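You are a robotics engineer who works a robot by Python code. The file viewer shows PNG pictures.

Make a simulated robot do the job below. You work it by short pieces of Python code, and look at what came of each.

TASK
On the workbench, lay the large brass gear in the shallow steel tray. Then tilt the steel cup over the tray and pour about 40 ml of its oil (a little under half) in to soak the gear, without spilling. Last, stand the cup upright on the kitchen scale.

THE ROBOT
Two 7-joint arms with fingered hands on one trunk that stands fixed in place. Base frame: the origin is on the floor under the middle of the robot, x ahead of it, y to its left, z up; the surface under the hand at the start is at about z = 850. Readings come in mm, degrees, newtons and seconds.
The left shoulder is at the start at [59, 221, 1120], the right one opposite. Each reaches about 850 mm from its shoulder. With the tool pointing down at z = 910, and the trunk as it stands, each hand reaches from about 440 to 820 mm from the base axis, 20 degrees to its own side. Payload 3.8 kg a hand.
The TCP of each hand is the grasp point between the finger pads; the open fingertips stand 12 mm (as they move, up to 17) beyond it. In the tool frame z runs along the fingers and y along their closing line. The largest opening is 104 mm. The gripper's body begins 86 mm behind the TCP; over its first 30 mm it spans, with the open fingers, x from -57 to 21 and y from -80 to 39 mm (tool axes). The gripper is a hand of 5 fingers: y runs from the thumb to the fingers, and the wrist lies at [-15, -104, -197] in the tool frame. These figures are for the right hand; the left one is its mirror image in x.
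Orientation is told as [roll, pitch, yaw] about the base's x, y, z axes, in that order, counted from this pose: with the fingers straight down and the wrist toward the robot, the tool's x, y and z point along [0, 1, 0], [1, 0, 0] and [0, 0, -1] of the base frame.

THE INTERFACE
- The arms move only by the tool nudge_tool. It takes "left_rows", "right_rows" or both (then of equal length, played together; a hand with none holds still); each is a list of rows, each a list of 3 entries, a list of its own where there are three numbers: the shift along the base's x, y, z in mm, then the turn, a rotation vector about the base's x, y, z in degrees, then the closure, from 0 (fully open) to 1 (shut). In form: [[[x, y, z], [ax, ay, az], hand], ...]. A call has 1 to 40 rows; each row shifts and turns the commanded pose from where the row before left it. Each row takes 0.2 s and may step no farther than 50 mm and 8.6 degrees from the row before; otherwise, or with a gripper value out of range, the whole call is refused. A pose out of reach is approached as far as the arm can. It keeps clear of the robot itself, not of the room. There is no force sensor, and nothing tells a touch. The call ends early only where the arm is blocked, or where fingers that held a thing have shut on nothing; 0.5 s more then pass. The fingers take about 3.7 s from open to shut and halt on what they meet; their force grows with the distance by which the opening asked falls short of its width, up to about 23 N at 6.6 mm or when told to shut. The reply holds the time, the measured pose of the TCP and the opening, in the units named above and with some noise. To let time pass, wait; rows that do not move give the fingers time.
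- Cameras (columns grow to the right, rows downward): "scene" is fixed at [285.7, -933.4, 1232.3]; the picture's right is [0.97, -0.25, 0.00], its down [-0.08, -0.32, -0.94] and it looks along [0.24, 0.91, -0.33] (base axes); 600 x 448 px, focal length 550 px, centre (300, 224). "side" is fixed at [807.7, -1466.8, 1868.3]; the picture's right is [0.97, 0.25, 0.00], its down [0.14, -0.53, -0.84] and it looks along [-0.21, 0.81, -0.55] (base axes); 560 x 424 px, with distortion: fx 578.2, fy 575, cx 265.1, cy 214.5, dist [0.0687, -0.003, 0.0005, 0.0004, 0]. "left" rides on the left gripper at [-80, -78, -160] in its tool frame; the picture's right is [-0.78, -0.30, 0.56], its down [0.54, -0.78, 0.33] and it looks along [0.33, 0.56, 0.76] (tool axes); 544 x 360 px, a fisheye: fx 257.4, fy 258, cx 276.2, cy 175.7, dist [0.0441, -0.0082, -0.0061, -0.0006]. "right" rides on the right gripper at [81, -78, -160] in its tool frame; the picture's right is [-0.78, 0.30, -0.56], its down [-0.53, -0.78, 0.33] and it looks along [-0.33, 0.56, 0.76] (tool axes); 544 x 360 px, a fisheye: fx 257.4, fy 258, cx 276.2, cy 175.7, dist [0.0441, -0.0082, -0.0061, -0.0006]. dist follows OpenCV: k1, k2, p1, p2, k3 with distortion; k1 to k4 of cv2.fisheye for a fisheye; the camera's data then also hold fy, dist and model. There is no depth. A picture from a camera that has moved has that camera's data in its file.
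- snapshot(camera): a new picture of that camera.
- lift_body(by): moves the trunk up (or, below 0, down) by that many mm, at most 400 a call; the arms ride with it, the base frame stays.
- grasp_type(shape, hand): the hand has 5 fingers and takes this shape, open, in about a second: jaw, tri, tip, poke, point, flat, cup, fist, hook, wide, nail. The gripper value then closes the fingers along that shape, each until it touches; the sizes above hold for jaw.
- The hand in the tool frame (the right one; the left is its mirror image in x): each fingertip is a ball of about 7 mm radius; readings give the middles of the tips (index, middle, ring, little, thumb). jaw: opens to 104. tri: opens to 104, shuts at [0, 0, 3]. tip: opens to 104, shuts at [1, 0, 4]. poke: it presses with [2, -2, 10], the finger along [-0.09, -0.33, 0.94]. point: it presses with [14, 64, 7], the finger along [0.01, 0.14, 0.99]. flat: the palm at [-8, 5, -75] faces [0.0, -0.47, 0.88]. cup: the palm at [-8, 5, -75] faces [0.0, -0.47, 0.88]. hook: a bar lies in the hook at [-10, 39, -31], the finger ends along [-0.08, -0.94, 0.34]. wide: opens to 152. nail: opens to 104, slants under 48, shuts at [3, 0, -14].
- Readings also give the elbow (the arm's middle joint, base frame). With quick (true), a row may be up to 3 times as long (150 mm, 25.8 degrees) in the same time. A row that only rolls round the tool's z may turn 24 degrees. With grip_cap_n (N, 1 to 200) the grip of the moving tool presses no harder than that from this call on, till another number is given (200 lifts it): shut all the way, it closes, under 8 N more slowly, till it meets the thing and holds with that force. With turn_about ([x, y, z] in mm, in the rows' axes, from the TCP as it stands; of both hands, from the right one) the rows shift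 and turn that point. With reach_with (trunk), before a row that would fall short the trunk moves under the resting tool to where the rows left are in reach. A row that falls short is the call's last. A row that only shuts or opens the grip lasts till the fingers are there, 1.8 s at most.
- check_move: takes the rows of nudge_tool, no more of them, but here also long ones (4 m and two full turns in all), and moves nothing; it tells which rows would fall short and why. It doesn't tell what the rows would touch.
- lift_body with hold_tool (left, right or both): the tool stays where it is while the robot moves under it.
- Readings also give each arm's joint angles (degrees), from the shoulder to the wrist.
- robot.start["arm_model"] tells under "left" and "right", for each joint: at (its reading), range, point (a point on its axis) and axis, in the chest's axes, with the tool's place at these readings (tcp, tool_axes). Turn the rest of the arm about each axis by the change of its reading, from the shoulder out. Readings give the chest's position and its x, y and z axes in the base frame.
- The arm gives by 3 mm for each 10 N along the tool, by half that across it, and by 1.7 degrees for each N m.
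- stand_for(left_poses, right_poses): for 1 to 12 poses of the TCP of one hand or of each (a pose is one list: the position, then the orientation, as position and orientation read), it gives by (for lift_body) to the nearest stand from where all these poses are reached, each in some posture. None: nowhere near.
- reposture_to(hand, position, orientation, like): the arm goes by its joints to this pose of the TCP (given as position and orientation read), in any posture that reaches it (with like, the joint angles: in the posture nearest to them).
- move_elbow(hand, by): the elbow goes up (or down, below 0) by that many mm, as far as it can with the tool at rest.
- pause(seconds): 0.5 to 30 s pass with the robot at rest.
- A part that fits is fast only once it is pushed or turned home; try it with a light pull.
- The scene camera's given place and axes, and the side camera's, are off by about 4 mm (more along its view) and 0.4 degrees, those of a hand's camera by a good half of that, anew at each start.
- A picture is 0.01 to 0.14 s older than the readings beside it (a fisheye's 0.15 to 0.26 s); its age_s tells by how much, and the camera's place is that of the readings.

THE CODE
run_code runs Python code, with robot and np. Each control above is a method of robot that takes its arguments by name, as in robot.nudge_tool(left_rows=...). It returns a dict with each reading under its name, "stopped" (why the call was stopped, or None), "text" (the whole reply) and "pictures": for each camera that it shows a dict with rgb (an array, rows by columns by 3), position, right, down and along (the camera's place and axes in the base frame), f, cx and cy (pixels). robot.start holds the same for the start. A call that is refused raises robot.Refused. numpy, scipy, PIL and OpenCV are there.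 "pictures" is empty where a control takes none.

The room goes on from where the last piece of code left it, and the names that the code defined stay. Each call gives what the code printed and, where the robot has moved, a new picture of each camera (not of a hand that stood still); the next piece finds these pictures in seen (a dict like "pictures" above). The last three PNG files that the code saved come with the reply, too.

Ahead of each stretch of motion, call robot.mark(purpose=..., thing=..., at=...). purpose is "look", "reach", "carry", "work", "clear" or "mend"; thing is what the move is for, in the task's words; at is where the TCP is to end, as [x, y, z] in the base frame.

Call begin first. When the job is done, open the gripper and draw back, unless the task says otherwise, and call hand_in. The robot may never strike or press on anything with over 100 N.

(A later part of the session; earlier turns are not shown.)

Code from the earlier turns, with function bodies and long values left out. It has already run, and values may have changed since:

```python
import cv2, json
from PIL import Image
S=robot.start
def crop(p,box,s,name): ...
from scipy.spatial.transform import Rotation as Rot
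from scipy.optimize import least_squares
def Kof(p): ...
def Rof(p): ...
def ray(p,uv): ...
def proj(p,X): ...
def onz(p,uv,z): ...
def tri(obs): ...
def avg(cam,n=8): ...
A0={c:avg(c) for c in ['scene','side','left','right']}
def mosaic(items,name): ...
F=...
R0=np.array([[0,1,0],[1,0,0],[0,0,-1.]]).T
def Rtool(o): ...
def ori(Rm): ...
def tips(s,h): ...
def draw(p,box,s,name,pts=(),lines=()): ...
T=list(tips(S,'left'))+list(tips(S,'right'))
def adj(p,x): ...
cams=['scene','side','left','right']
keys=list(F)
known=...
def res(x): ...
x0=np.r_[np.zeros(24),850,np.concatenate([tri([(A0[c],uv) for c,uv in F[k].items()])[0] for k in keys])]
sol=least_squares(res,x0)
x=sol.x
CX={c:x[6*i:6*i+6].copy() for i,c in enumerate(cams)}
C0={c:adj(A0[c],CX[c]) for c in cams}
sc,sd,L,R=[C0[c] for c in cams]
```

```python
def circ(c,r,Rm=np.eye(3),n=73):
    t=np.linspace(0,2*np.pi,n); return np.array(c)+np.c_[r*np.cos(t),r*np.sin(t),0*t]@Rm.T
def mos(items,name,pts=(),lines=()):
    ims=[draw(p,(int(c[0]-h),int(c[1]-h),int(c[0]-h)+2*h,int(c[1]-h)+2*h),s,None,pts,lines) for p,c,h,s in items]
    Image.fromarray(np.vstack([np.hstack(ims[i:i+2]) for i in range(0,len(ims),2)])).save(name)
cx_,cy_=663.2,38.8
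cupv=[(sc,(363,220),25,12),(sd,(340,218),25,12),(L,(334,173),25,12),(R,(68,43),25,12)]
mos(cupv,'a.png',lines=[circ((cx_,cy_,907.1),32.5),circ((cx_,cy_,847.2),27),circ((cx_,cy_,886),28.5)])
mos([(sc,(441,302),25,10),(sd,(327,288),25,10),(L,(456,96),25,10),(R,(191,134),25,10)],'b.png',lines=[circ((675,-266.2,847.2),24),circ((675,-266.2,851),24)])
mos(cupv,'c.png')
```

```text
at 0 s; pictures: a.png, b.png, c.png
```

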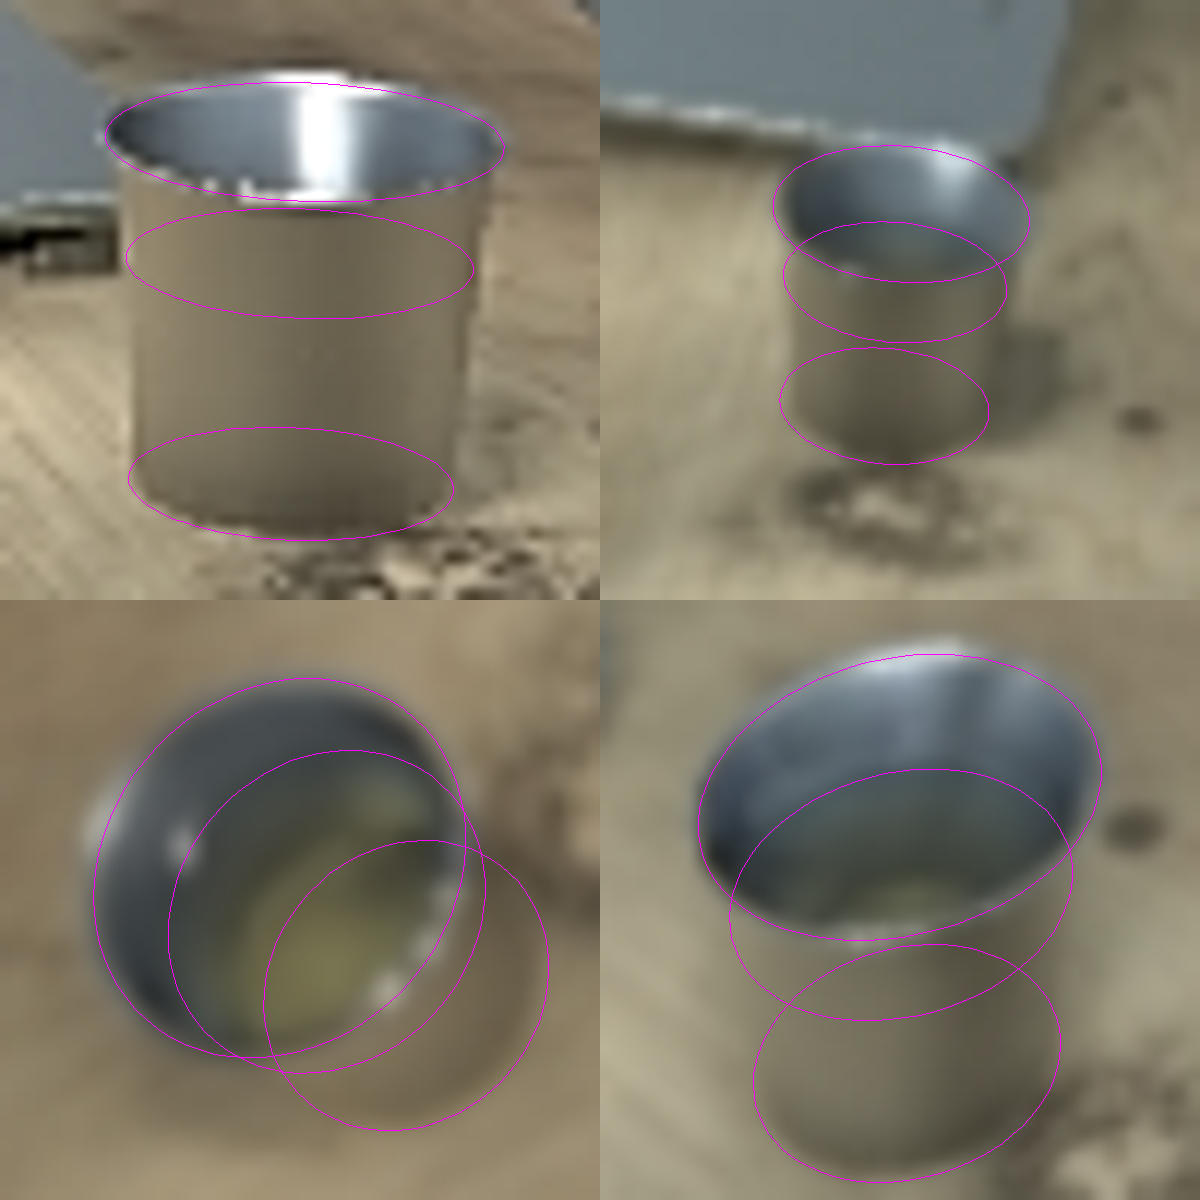

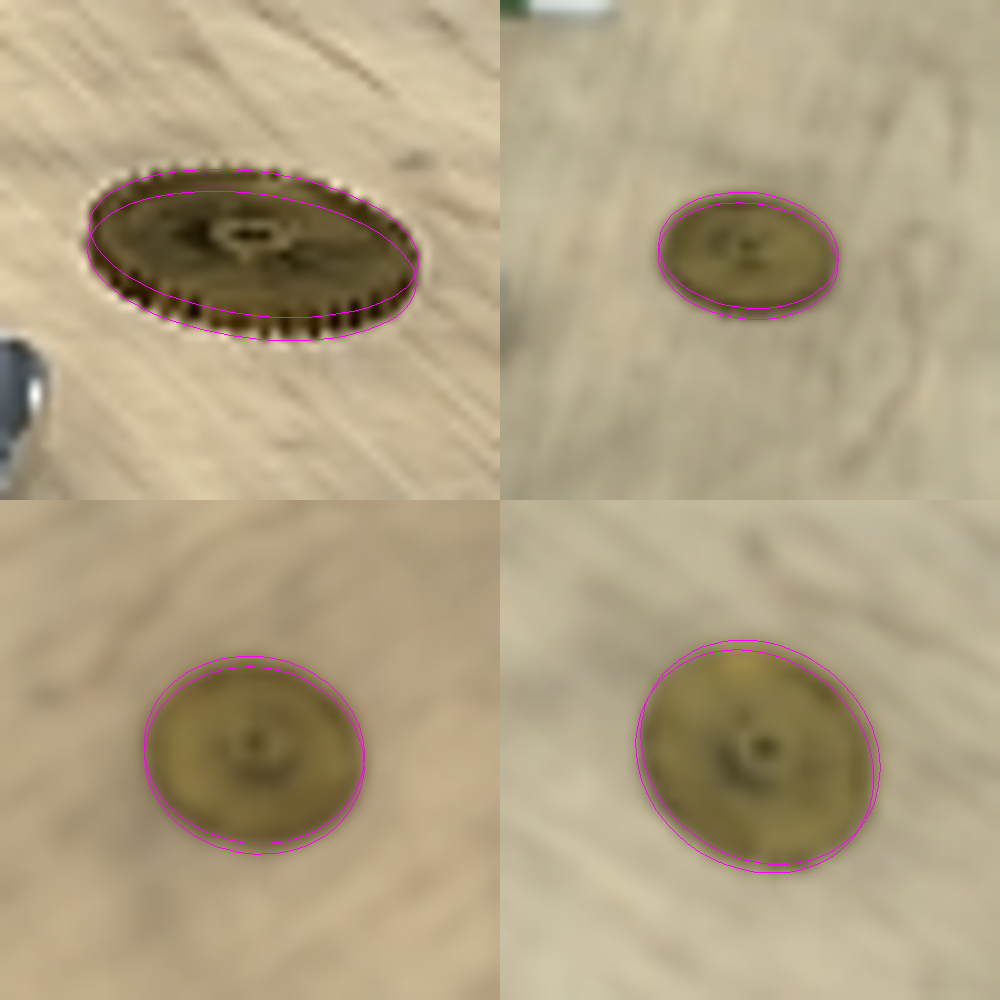

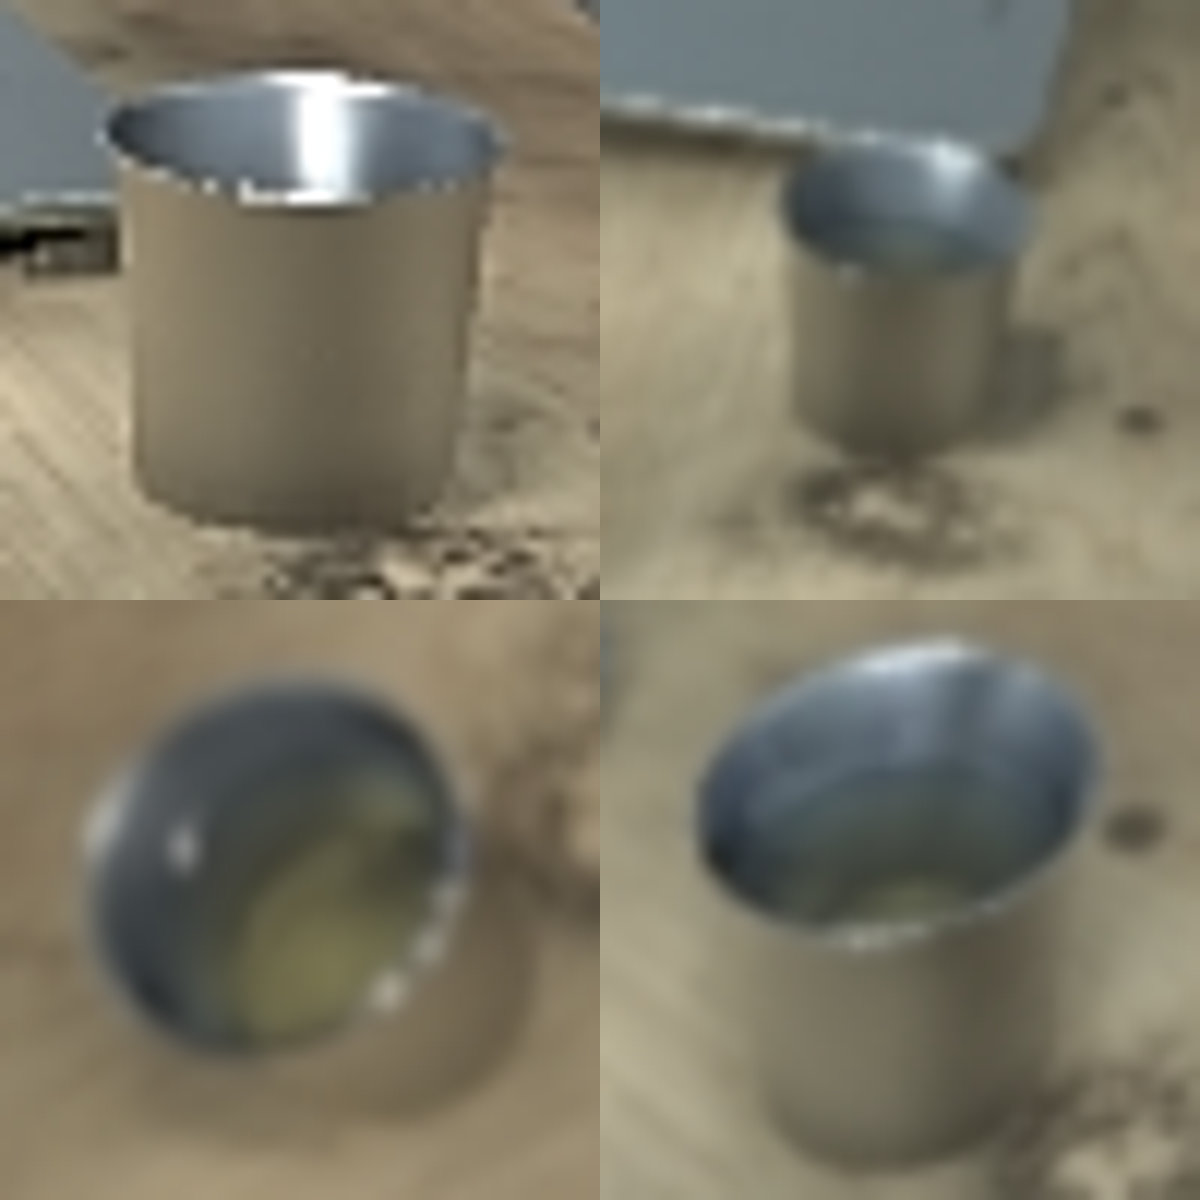

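```python
ZT=847.5
def Rz(a): return Rot.from_euler('z',a,degrees=True).as_matrix()
def Rx(a): return Rot.from_euler('x',a,degrees=True).as_matrix()
def RL(yaw,alpha): return Rz(yaw)@Rx(-(90-alpha))@R0   # left hand, tool z alpha below the horizontal, heading yaw-90
def longrows(p,Rm,way,g=0):
    rows=[]
    for q,Q in way:
        rows.append([list(map(float,np.array(q)-p)),list(map(float,Rot.from_matrix(Q@Rm.T).as_rotvec(degrees=True))),g]); p,Rm=np.array(q,float),Q
    return rows
print(RL(0,40))
pl,Rl=np.array(S['left_position']),Rtool(S['left_orientation'])
pr,Rr=np.array(S['right_position']),Rtool(S['right_orientation'])
print(robot.check_move(right_rows=longrows(pr,Rr,[((675,-266,920),R0),((675,-266,840),R0),((675,-266,900),R0),((505,-360,900),R0),((505,-360,842),R0),((440,-430,1100),R0)]))['text'])
for yaw in [0,20,40]:
  for py in [-10,-35]:
    Q=RL(yaw,40); c=np.array([663,39,890.])
    way=[(c-Q[:,2]*90,Q),(c,Q),(c+[0,0,80],Q),((540,-250,970),RL(py,40)),((535,-300,920),RL(py,70)),((535,-315,915),RL(py,102)),((540,-250,970),RL(py,40)),((595,227,970),RL(yaw+15,40)),((595,227,905),RL(yaw+15,40))]
    print(yaw,py,robot.check_move(left_rows=longrows(pl,Rl,way))['text'])
```

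```text
[[ 0.    1.    0.  ]
 [ 0.64  0.   -0.77]
 [-0.77  0.   -0.64]]
every row is in reach
right fingertips at the last pose, as now bent (base frame): [[499.0, -423.0, 1098.0], [500.0, -440.0, 1097.0], [500.0, -457.0, 1101.0], [498.0, -472.0, 1120.0], [382.0, -429.0, 1099.0]]
0 -10 left hand would fall short: row 6, 7 (row 6: joint 2 at its end (1 is at the shoulder); short by 14.0 mm and 25.0 degrees; another posture of the arm reaches the last pose; with reach_with the robot looks for a place from which the rows are in reach)
left fingertips at the last pose, as now bent (base frame): [[652.0, 236.0, 908.0], [650.0, 246.0, 895.0], [647.0, 259.0, 884.0], [638.0, 282.0, 885.0], [537.0, 210.0, 905.0]]
0 -35 left hand would fall short: row 6, 7 (row 6: joint 2 at its end (1 is at the shoulder); short by 11.0 mm and 20.0 degrees; another posture of the arm reaches the last pose; with reach_with the robot looks for a place from which the rows are in reach)
left fingertips at the last pose, as now bent (base frame): [[652.0, 236.0, 908.0], [650.0, 246.0, 895.0], [647.0, 259.0, 884.0], [638.0, 282.0, 885.0], [537.0, 210.0, 905.0]]
20 -10 left hand would fall short: row 6, 7 (row 6: joint 2 at its end (1 is at the shoulder); short by 13.0 mm and 25.0 degrees; another posture of the arm reaches the last pose; with reach_with the robot looks for a place from which the rows are in reach)
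left fingertips at the last pose, as now bent (base frame): [[645.0, 255.0, 908.0], [640.0, 264.0, 895.0], [633.0, 276.0, 884.0], [617.0, 294.0, 885.0], [547.0, 192.0, 905.0]]
20 -35 left hand would fall short: row 6, 7 (row 6: joint 2 at its end (1 is at the shoulder); short by 10.0 mm and 20.0 degrees; another posture of the arm reaches the last pose; with reach_with the robot looks for a place from which the rows are in reach)
left fingertips at the last pose, as now bent (base frame): [[645.0, 255.0, 908.0], [640.0, 264.0, 895.0], [633.0, 276.0, 884.0], [617.0, 294.0, 885.0], [547.0, 192.0, 905.0]]
40 -10 left hand would fall short: row 6, 7 (row 6: joint 2 at its end (1 is at the shoulder); short by 12.0 mm and 26.0 degrees; another posture of the arm reaches the last pose; with reach_with the robot looks for a place from which the rows are in reach)
left fingertips at the last pose, as now bent (base frame): [[632.0, 271.0, 908.0], [625.0, 277.0, 895.0], [614.0, 286.0, 884.0], [592.0, 297.0, 885.0], [561.0, 177.0, 905.0]]
40 -35 left hand would fall short: row 6, 7 (row 6: joint 2 at its end (1 is at the shoulder); short by 11.0 mm and 20.0 degrees; another posture of the arm reaches the last pose; with reach_with the robot looks for a place from which the rows are in reach)
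left fingertips at the last pose, as now bent (base frame): [[632.0, 271.0, 908.0], [625.0, 277.0, 895.0], [614.0, 286.0, 884.0], [592.0, 297.0, 885.0], [561.0, 177.0, 905.0]]
at 0 s; pictures: scene, side
```

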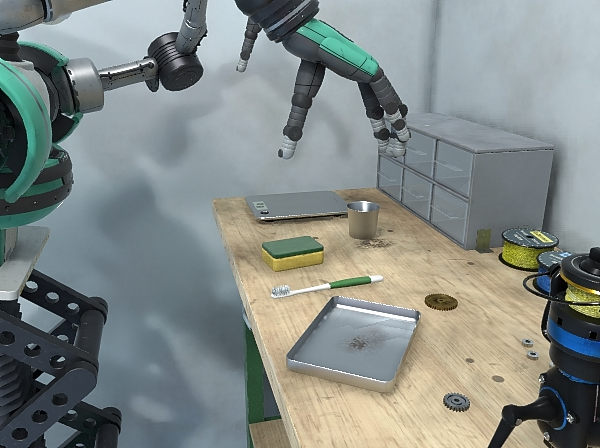

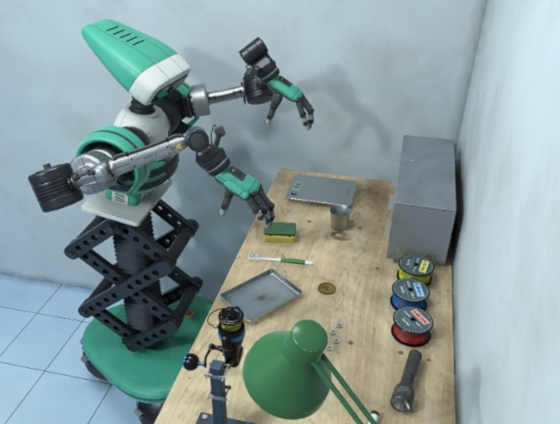

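```python
def RR(yaw,alpha): return Rz(yaw)@Rx(90-alpha)@R0   # right hand, heading yaw+90
for yaw in [-10,-25,-40]:
  for py in [-20,-40]:
    Q=RR(yaw,40); c=np.array([663,39,890.])
    way=[((675,-266,840),R0),((505,-360,842),R0),((505,-340,930),R0),(c-Q[:,2]*90,Q),(c,Q),(c+[0,0,60],Q),((510,-370,940),RR(py,40)),((510,-355,920),RR(py,70)),((515,-340,915),RR(py,102)),((510,-370,940),RR(py,40)),((595,227,950),RR(yaw+10,40)),((595,227,905),RR(yaw+10,40))]
    print(yaw,py,robot.check_move(right_rows=longrows(pr,Rr,way))['text'].split('\n')[0])
AM=S['arm_model']
def fk(h,q,s=S):
    m=AM[h]; Rm=np.eye(3); t=np.zeros(3); pts=[]
    for i in range(7):
        p=np.array(m['point'][i]); pts.append(Rm@p+t)
        Ri=Rot.from_rotvec(np.array(m['axis'][i])*np.radians(q[i]-m['at'][i])).as_matrix()
        t=t+Rm@(p-Ri@p); Rm=Rm@Ri
    Cx=np.array(s['chest axes']).T; cp=np.array(s['chest position'])
    return Cx@(Rm@m['tcp']+t)+cp, Cx@Rm@np.array(m['tool_axes']).T, np.array(pts)@Cx.T+cp
print(fk('right',S['right_joint angles']));print(fk('left',S['left_joint angles']))
crop(sd,(150,280,400,424),5,'a.png'); crop(sc,(480,230,600,448),5,'b.png'); crop(R,(300,220,440,360),6,'c.png')
```

```text
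-10 -20 right hand would fall short: row 5, 6 (row 5: joint 1, 2 at its end (1 is at the shoulder); short by 54.0 mm and 0.0 degrees; another posture of the arm reaches the last pose; with reach_with the robot looks for a place from which the rows are in reach)
-10 -40 right hand would fall short: row 5, 6, 11, 12 (row 5: joint 1, 2 at its end (1 is at the shoulder); short by 54.0 mm and 0.0 degrees; another posture of the arm reaches the last pose; with reach_with the robot looks for a place from which the rows are in reach)
-25 -20 right hand would fall short: row 5, 6 (row 5: joint 1, 2 at its end (1 is at the shoulder); short by 61.0 mm and 0.0 degrees; another posture of the arm reaches the last pose; with reach_with the robot looks for a place from which the rows are in reach)
-25 -40 right hand would fall short: row 5, 6, 11, 12 (row 5: joint 1, 2 at its end (1 is at the shoulder); short by 61.0 mm and 0.0 degrees; another posture of the arm reaches the last pose; with reach_with the robot looks for a place from which the rows are in reach)
-40 -20 right hand would fall short: row 5, 6, 7, 11, 12 (row 5: joint 1, 2 at its end (1 is at the shoulder); short by 93.0 mm and 0.0 degrees; another posture of the arm reaches the last pose; with reach_with the robot looks for a place from which the rows are in reach)
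-40 -40 right hand would fall short: row 5, 6, 7, 11, 12 (row 5: joint 1, 2 at its end (1 is at the shoulder); short by 93.0 mm and 0.0 degrees; another posture of the arm reaches the last pose; with reach_with the robot looks for a place from which the rows are in reach)
(array([ 478.88, -355.84, 1109.89]), array([[-0.,  1.,  0.],
       [ 1.,  0., -0.],
       [-0.,  0., -1.]]), array([[  59.19, -152.92, 1118.87],
       [  59.16, -221.92, 1118.86],
       [  59.23, -306.03, 1143.37],
       [  86.28, -498.96, 1211.86],
       [ 185.45, -474.95, 1250.48],
       [ 374.29, -370.73, 1307.05],
       [ 407.39, -370.75, 1263.16]]))
(array([ 491.83,   44.14, 1175.19]), array([[ 0.,  1.,  0.],
       [ 1., -0., -0.],
       [-0.,  0., -1.]]), array([[  59.31,  151.28, 1118.9 ],
       [  59.34,  220.28, 1118.9 ],
       [ 139.14,  254.85, 1128.87],
       [ 332.71,  313.68, 1170.71],
       [ 369.14,  237.5 , 1239.62],
       [ 387.28,   59.26, 1372.35],
       [ 420.46,   59.16, 1328.51]]))
at 0 s; pictures: scene, side, a.png, b.png, c.png
```

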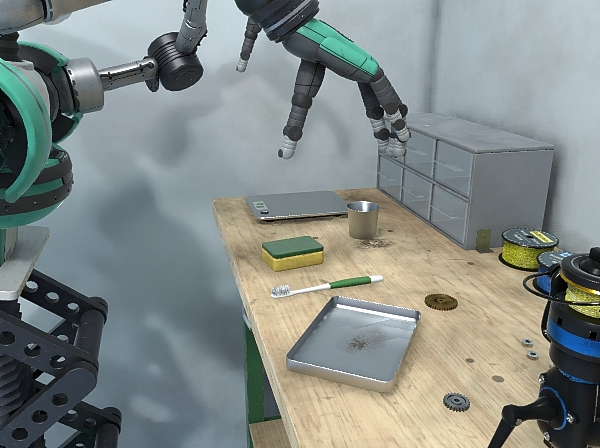

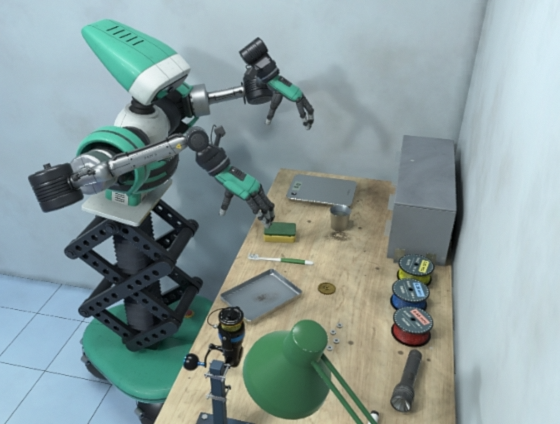

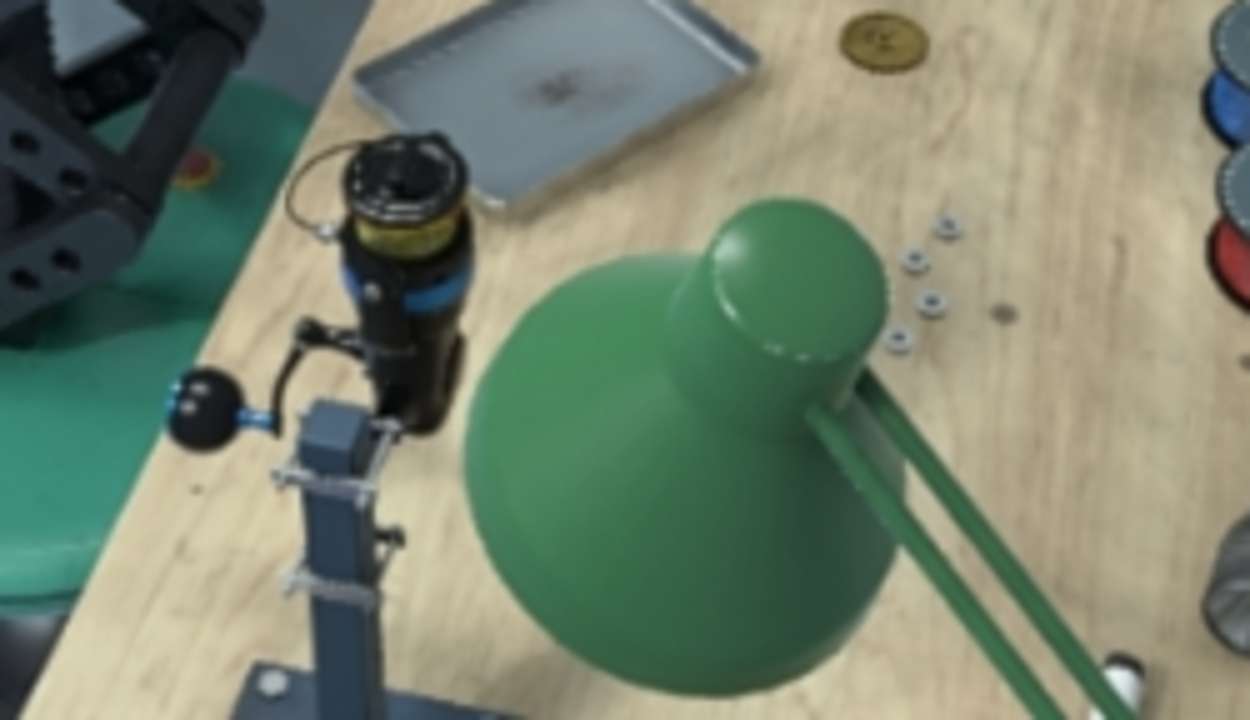

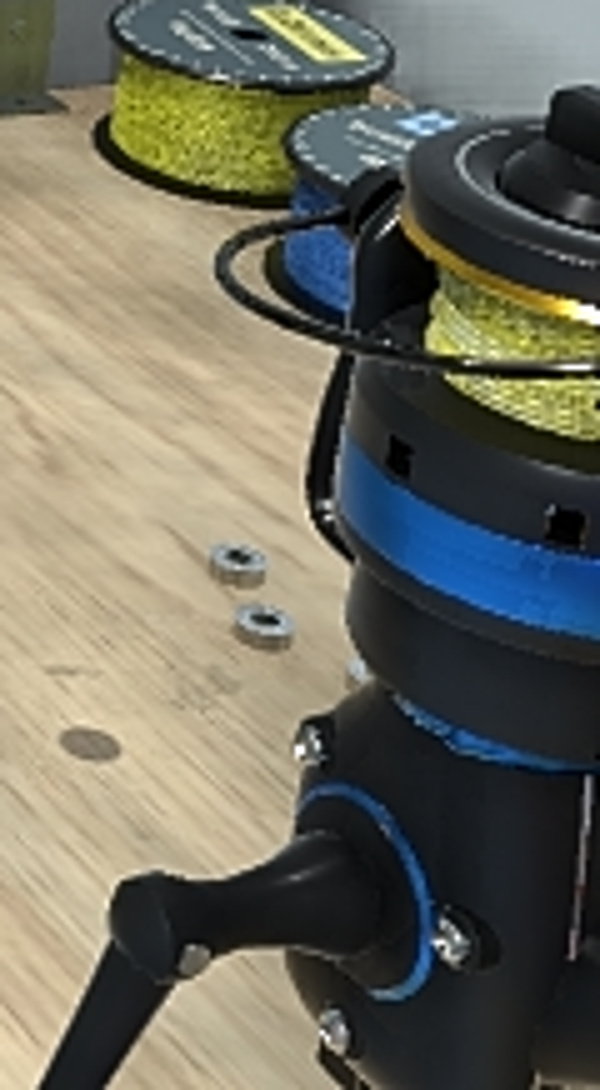

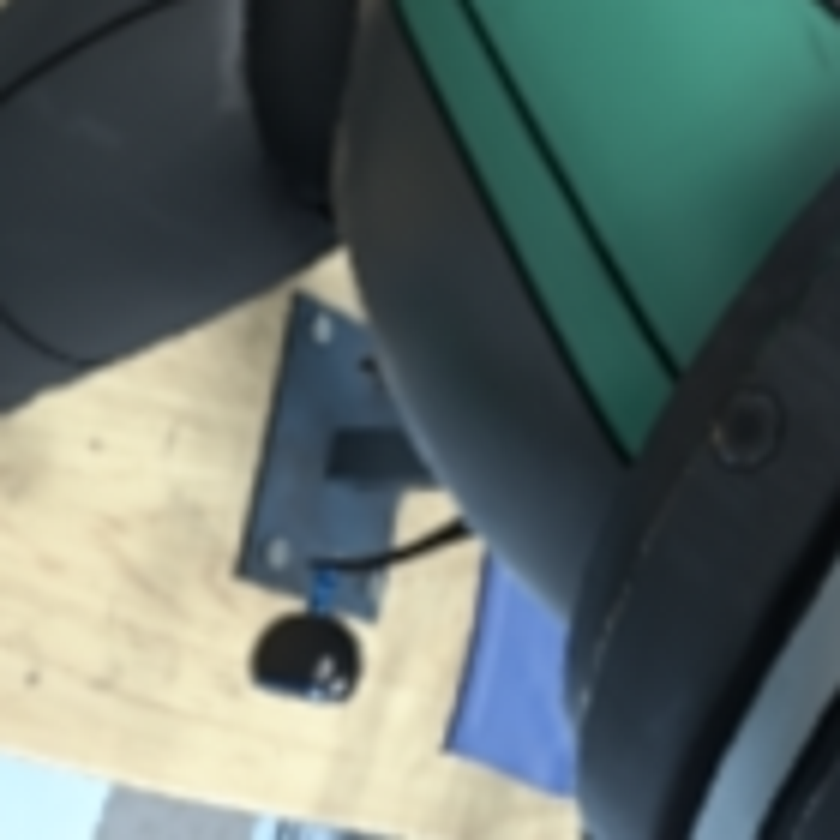

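```python
def pourpose(yaw,alpha,psi,th,lip,hl=18,r=32.5):
    Q=RL(yaw,alpha); a=np.radians(yaw-90-psi); e=np.array([np.cos(a),np.sin(a),0]); ax=np.cross([0,0,1],e)
    T=Rot.from_rotvec(ax*np.radians(th)).as_matrix()
    return np.array(lip)-T@(e*r+[0,0,hl]),T@Q
for alpha in [35,45]:
 for yaw in [0,15,30]:
  for psi in [30,45,60]:
    Q=RL(20,alpha); c=np.array([663,39,890.]); lip=(520,-338,920)
    way=[(c-Q[:,2]*90,Q),(c,Q),(c+[0,0,60],Q),pourpose(yaw,alpha,psi,0,(520,-338,960))]+[pourpose(yaw,alpha,psi,t,lip) for t in [30,50,60,68,76]]+[pourpose(yaw,alpha,psi,0,(520,-338,960)),((595,227,950),RL(35,alpha)),((595,227,905),RL(35,alpha))]
    print(alpha,yaw,psi,robot.check_move(left_rows=longrows(pl,Rl,way))['text'].split('\n')[0][:150])
```

```text
35 0 30 left hand would fall short: row 7, 8, 9, 10 (row 7: joint 2 at its end (1 is at the shoulder); short by 3.0 mm and 5.0 degrees; another posture of the
35 0 45 every row is in reach
35 0 60 every row is in reach
35 15 30 left hand would fall short: row 6, 7, 8, 9, 10 (row 6: joint 2 at its end (1 is at the shoulder); short by 7.0 mm and 12.0 degrees; another posture of
35 15 45 left hand would fall short: row 7, 8, 9, 10 (row 7: joint 2 at its end (1 is at the shoulder); short by 8.0 mm and 11.0 degrees; another posture of th
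35 15 60 every row is in reach
35 30 30 left hand would fall short: row 5, 6, 7, 8, 9, 10 (row 5: joint 2 at its end (1 is at the shoulder); short by 6.0 mm and 9.0 degrees; another posture 
35 30 45 left hand would fall short: row 5, 6, 7, 8, 9, 10 (row 5: joint 2 at its end (1 is at the shoulder); short by 5.0 mm and 7.0 degrees; another posture 
35 30 60 left hand would fall short: row 5, 6, 7, 8, 9, 10 (row 5: joint 2 at its end (1 is at the shoulder); short by 3.0 mm and 4.0 degrees; another posture 
45 0 30 left hand would fall short: row 6, 7, 8, 9, 10 (row 6: joint 2 at its end (1 is at the shoulder); short by 7.0 mm and 10.0 degrees; another posture of
45 0 45 left hand would fall short: row 7, 8, 9, 10 (row 7: joint 2 at its end (1 is at the shoulder); short by 4.0 mm and 5.0 degrees; another posture of the
45 0 60 every row is in reach
45 15 30 left hand would fall short: row 5, 6, 7, 8, 9, 10 (row 5: joint 2 at its end (1 is at the shoulder); short by 3.0 mm and 4.0 degrees; another posture 
45 15 45 left hand would fall short: row 6, 7, 8, 9, 10 (row 6: joint 2 at its end (1 is at the shoulder); short by 14.0 mm and 20.0 degrees; another posture o
45 15 60 left hand would fall short: row 6, 7, 8, 9, 10 (row 6: joint 2 at its end (1 is at the shoulder); short by 8.0 mm and 13.0 degrees; another posture of
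45 30 30 left hand would fall short: row 5, 6, 7, 8, 9, 10 (row 5: joint 2 at its end (1 is at the shoulder); short by 16.0 mm and 21.0 degrees; another postur
45 30 45 left hand would fall short: row 5, 6, 7, 8, 9, 10 (row 5: joint 2 at its end (1 is at the shoulder); short by 16.0 mm and 21.0 degrees; another postur
45 30 60 left hand would fall short: row 5, 6, 7, 8, 9, 10 (row 5: joint 2 at its end (1 is at the shoulder); short by 17.0 mm and 22.0 degrees; another postur
at 0 s; pictures: scene, side
```

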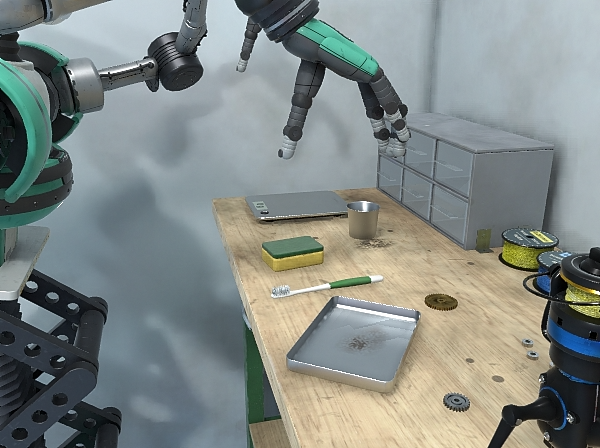

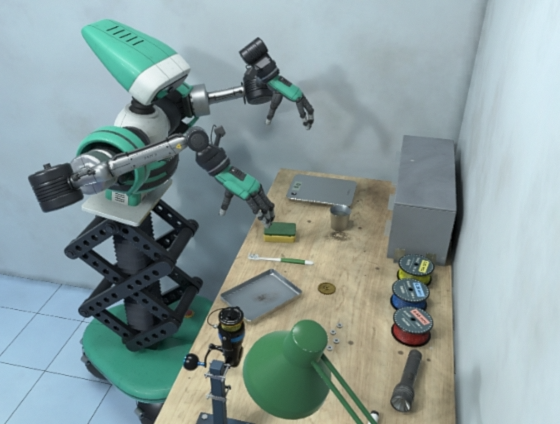

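```python
def ik(h,p,Rm,q0,s=S,w=.02):
    rg=np.array(AM[h]['range']); mid=rg.mean(1); hw=(rg[:,1]-rg[:,0])/2
    def f(q):
        a,b,_=fk(h,q,s); return np.r_[a-p,3*Rot.from_matrix(b@Rm.T).as_rotvec(degrees=True),w*30*((q-mid)/hw)**4]
    r=least_squares(f,np.clip(q0,rg[:,0]+.1,rg[:,1]-.1),bounds=(rg[:,0],rg[:,1])); return r.x,np.linalg.norm(r.fun[:6])
for alpha in [40]:
 for yaw in [0,-15,-30]:
  for psi in [0,20,45]:
    Q=RL(20,alpha); c=np.array([663,39,890.]); lip=(528,-330,915)
    way=[(c-Q[:,2]*90,Q),(c,Q),(c+[0,0,60],Q),pourpose(yaw,alpha,psi,0,(528,-330,960))]+[pourpose(yaw,alpha,psi,t,lip) for t in [30,50,60,68,76]]+[pourpose(yaw,alpha,psi,0,(520,-338,960)),((595,227,950),RL(35,alpha)),((595,227,905),RL(35,alpha))]
    print(alpha,yaw,psi,robot.check_move(left_rows=longrows(pl,Rl,way))['text'].split('\n')[0][:110])
    for t in [0,62]:
        q,e=ik('left',*pourpose(yaw,alpha,psi,t,lip),[80,0,-60,70,50,-30,30]); print('   ',t,q.round(),round(e,2),fk('left',q)[2][[3,5]].round().tolist())
```

```text
40 0 0 left hand would fall short: row 6, 7, 8, 9, 10 (row 6: joint 2 at its end (1 is at the shoulder); short by 10.
    0 [ 74.  -3. -79.  77.  24. -47. 108.] 0.0 [[322.0, 176.0, 996.0], [424.0, -137.0, 1012.0]]
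    62 [101. -23. -90.  57.  51. -79.  77.] 54.4 [[316.0, 79.0, 1123.0], [403.0, -239.0, 1125.0]]
40 0 20 left hand would fall short: row 6, 7, 8, 9, 10 (row 6: joint 2 at its end (1 is at the shoulder); short by 4.0
    0 [ 75.  -4. -80.  74.  26. -45. 107.] 0.0 [[324.0, 171.0, 1003.0], [435.0, -139.0, 1012.0]]
    62 [ 94. -23. -90.  62.  28. -78.  77.] 29.77 [[315.0, 79.0, 1093.0], [375.0, -245.0, 1087.0]]
40 0 45 left hand would fall short: row 9 (row 9: joint 2 at its end (1 is at the shoulder); short by 3.0 mm and 3.0 d
    0 [ 77.  -6. -81.  69.  29. -42. 107.] 0.0 [[327.0, 160.0, 1013.0], [447.0, -146.0, 1012.0]]
    62 [ 81. -20. -88.  66.  -4. -70.  82.] 0.0 [[309.0, 91.0, 1034.0], [359.0, -234.0, 1024.0]]
40 -15 0 left hand would fall short: row 6, 7, 8, 9, 10 (row 6: joint 2 at its end (1 is at the shoulder); short by 6.0
    0 [ 80.  -2. -83.  68.  55. -32.  80.] 0.0 [[335.0, 180.0, 1025.0], [477.0, -116.0, 1012.0]]
    62 [100. -23. -90.  55.  51. -73.  63.] 39.77 [[316.0, 79.0, 1122.0], [414.0, -236.0, 1123.0]]
40 -15 20 left hand would fall short: row 7, 8, 9, 10 (row 7: joint 2 at its end (1 is at the shoulder); short by 3.0 mm
    0 [ 82.  -4. -84.  64.  59. -30.  77.] 0.0 [[335.0, 170.0, 1031.0], [487.0, -121.0, 1012.0]]
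    62 [ 95. -23. -90.  59.  31. -68.  65.] 9.09 [[315.0, 79.0, 1096.0], [392.0, -241.0, 1089.0]]
40 -15 45 every row is in reach
    0 [ 83.  -7. -85.  58.  64. -28.  73.] 0.0 [[333.0, 153.0, 1038.0], [497.0, -131.0, 1012.0]]
    62 [ 81. -12. -87.  72.  -1. -53.  76.] 0.0 [[324.0, 129.0, 1032.0], [389.0, -194.0, 1024.0]]
40 -30 0 left hand would fall short: row 6, 7, 8, 9, 10 (row 6: joint 2 at its end (1 is at the shoulder); short by 5.0
    0 [ 82.  -9. -80.  49.  98. -34.  28.] 0.0 [[331.0, 148.0, 1036.0], [534.0, -110.0, 1012.0]]
    62 [100. -23. -90.  52.  55. -65.  48.] 27.93 [[316.0, 79.0, 1121.0], [428.0, -231.0, 1122.0]]
40 -30 20 left hand would fall short: row 9 (row 9: joint 2 at its end (1 is at the shoulder); short by 4.0 mm and 5.0 d
    0 [ 83. -12. -80.  42. 102. -34.  23.] 0.0 [[328.0, 130.0, 1041.0], [543.0, -118.0, 1012.0]]
    62 [ 94. -20. -89.  58.  36. -57.  51.] 0.01 [[322.0, 92.0, 1094.0], [417.0, -223.0, 1091.0]]
40 -30 45 every row is in reach
    0 [ 84. -18. -79.  33. 108. -35.  16.] 0.01 [[319.0, 102.0, 1050.0], [549.0, -130.0, 1012.0]]
    62 [ 82.  -8. -86.  71.   8. -33.  65.] 0.0 [[332.0, 152.0, 1034.0], [429.0, -162.0, 1024.0]]
at 0 s; pictures: scene, side
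```

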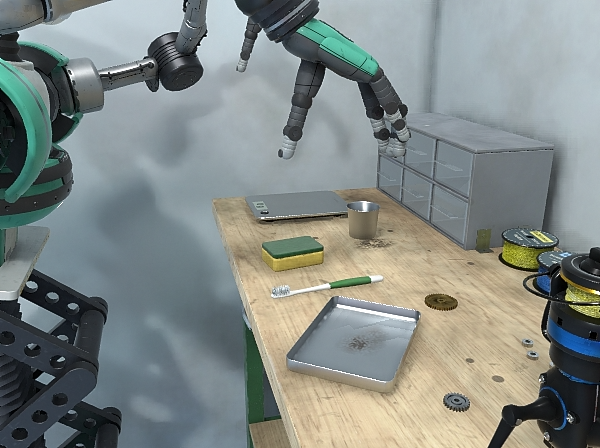

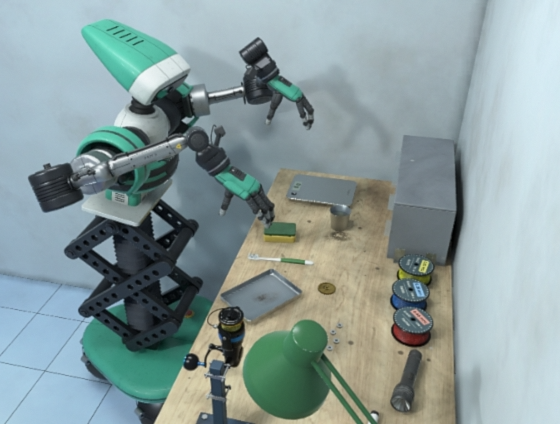

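```python
from scipy.spatial.transform import Slerp
cmd={'left':[pl.copy(),Rl.copy(),0.],'right':[pr.copy(),Rr.copy(),0.]}
last=S
def ease(n): 
    t=np.arange(1,n+1)/n; return .5-.5*np.cos(np.pi*t)
def bez(P,s):
    P=[np.array(p,float) for p in P]
    while len(P)>1: P=[a+(b-a)*s for a,b in zip(P[:-1],P[1:])]
    return P[0]
def path(h,p,Q=None,g=None,n=10,via=(),start=None,rs=(0,1)):
    p0,Q0,g0=start or cmd[h]; Q=Q0 if Q is None else Q; g=g0 if g is None else g
    sl=Slerp([0,1],Rot.from_matrix([Q0,Q]))
    return [[bez([p0,*via,p],s),sl(np.clip((s-rs[0])/(rs[1]-rs[0]),0,1)).as_matrix(),g0+(g-g0)*s] for s in ease(n)]
def torows(h,way):
    p,Q,_=cmd[h]; rows=[]
    for a,b,g in way:
        rows.append([[float(v) for v in a-p],[float(v) for v in Rot.from_matrix(b@Q.T).as_rotvec(degrees=True)],float(np.clip(g,0,1))]); p,Q=a,b
    return rows
def show(r,h):
    print('t',r['t'],'stopped',r['stopped'])
    for k in ['position','orientation','width','fingertips','joint angles','elbow']: print(' ',k,r.get(h+'_'+k))
    print('  cmd',cmd[h][0],ori(cmd[h][1]),cmd[h][2])
def go(left=None,right=None,**kw):
    global last
    W={h:w for h,w in (('left',left),('right',right)) if w}
    r=robot.nudge_tool(**{h+'_rows':torows(h,w) for h,w in W.items()},**kw); last=r
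    for h,w in W.items():
        cmd[h]=[np.array(w[-1][0]),w[-1][1],w[-1][2]]; show(r,h)
    if r['stopped']: print(r['text'])
    return r
robot.mark(purpose='reach',thing='large brass gear',at=[675,-266,885])
r=robot.grasp_type(shape='nail',hand='right'); print(r['text'])
r=go(right=path('right',(675,-268,885),R0,.42,n=14,via=[(660,-272,1030)]))
```

```text
t: 0.9
left_position: [492.5, 45.6, 1175.2]
left_orientation: [0.0, -0.1, 0.0]
left_width: 103.7
left_shape: jaw
left_fingertips: [[-6.3, 58.5, 3.1], [10.0, 59.3, 3.7], [27.2, 59.7, -0.3], [42.7, 57.5, -19.0], [-0.2, -59.8, 2.1]]
left_joint angles: [107.0, 23.3, -53.9, 100.0, 64.5, -115.2, 62.1]
left_elbow: [332.4, 315.6, 1173.0]
right_position: [478.1, -355.3, 1109.7]
right_orientation: [-0.1, 0.0, -0.1]
right_width: 103.3
right_shape: nail
right_fingertips: [[0.5, 58.1, 2.9], [-10.1, -4.0, -41.7], [-24.5, -8.2, -49.7], [-35.5, -9.3, -55.6], [0.0, -59.1, 2.1]]
right_joint angles: [9.7, 106.2, 24.0, 112.2, 96.9, -72.1, 29.5]
right_elbow: [89.1, -496.6, 1211.9]
trunk travel left (down, up): [-200.0, 256.0]
chest position: [20.0, -0.9, 1125.5]
chest axes: [[0.9852, 0.0, -0.1716], [0.0, 1.0, 0.0001], [0.1716, -0.0001, 0.9852]]
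t 4.2 stopped None
  position [675.9, -266.5, 886.5]
  orientation [-0.1, 0.1, -0.1]
  width 62.9
  fingertips [[1.4, 28.8, -3.7], [-9.4, -3.7, -48.5], [-25.3, -6.9, -57.3], [-36.0, -8.1, -62.5], [-0.3, -30.3, -3.4]]
  joint angles [-53.1, 142.4, 39.8, 78.6, 93.0, -33.4, 43.2]
  elbow [286.1, -384.0, 1210.5]
  cmd [ 675. -268.  885.] [0. 0. 0.] 0.42
at 4 s; pictures: scene, right, side
```

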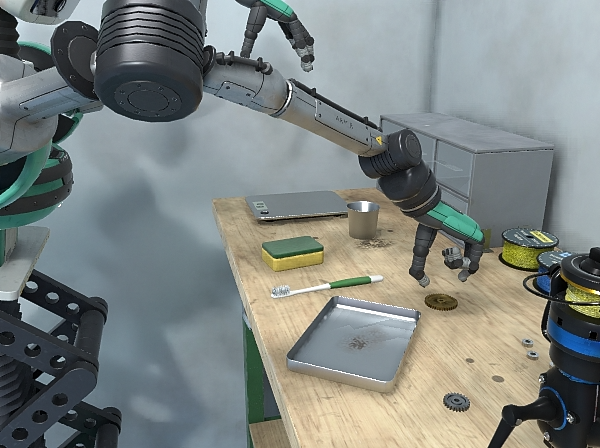

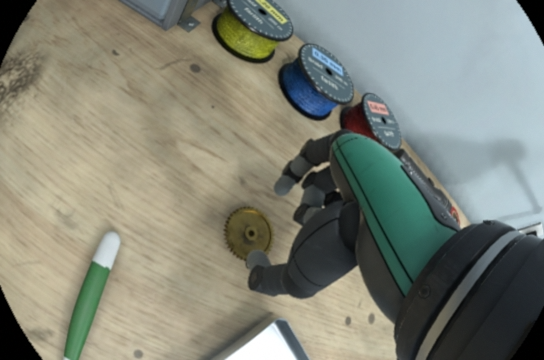

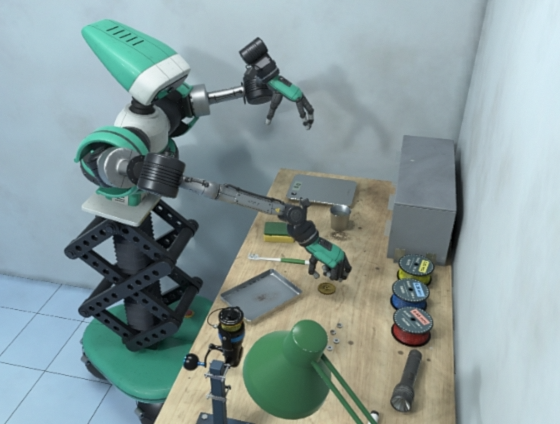

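```python
A1={c:avg(c,6) for c in ['scene','side','right']}; S1=last
C1={c:adj(A1[c],CX[c]) for c in A1}
T=tips(last,'right')[[0,4]]; print(T)
gl=[circ((675,-266.2,847.2),24),circ((675,-266.2,851),24)]
draw(C1['scene'],(395,240,495,320),12,'a.png',T,gl)
draw(C1['right'],(205,150,335,305),8,'b.png',T,gl)
crop(C1['right'],(0,0,400,360),3,'c.png')
```

```text
[[ 704.71 -265.14  890.15]
 [ 645.61 -266.74  889.95]]
at 4 s; pictures: a.png, b.png, c.png
```

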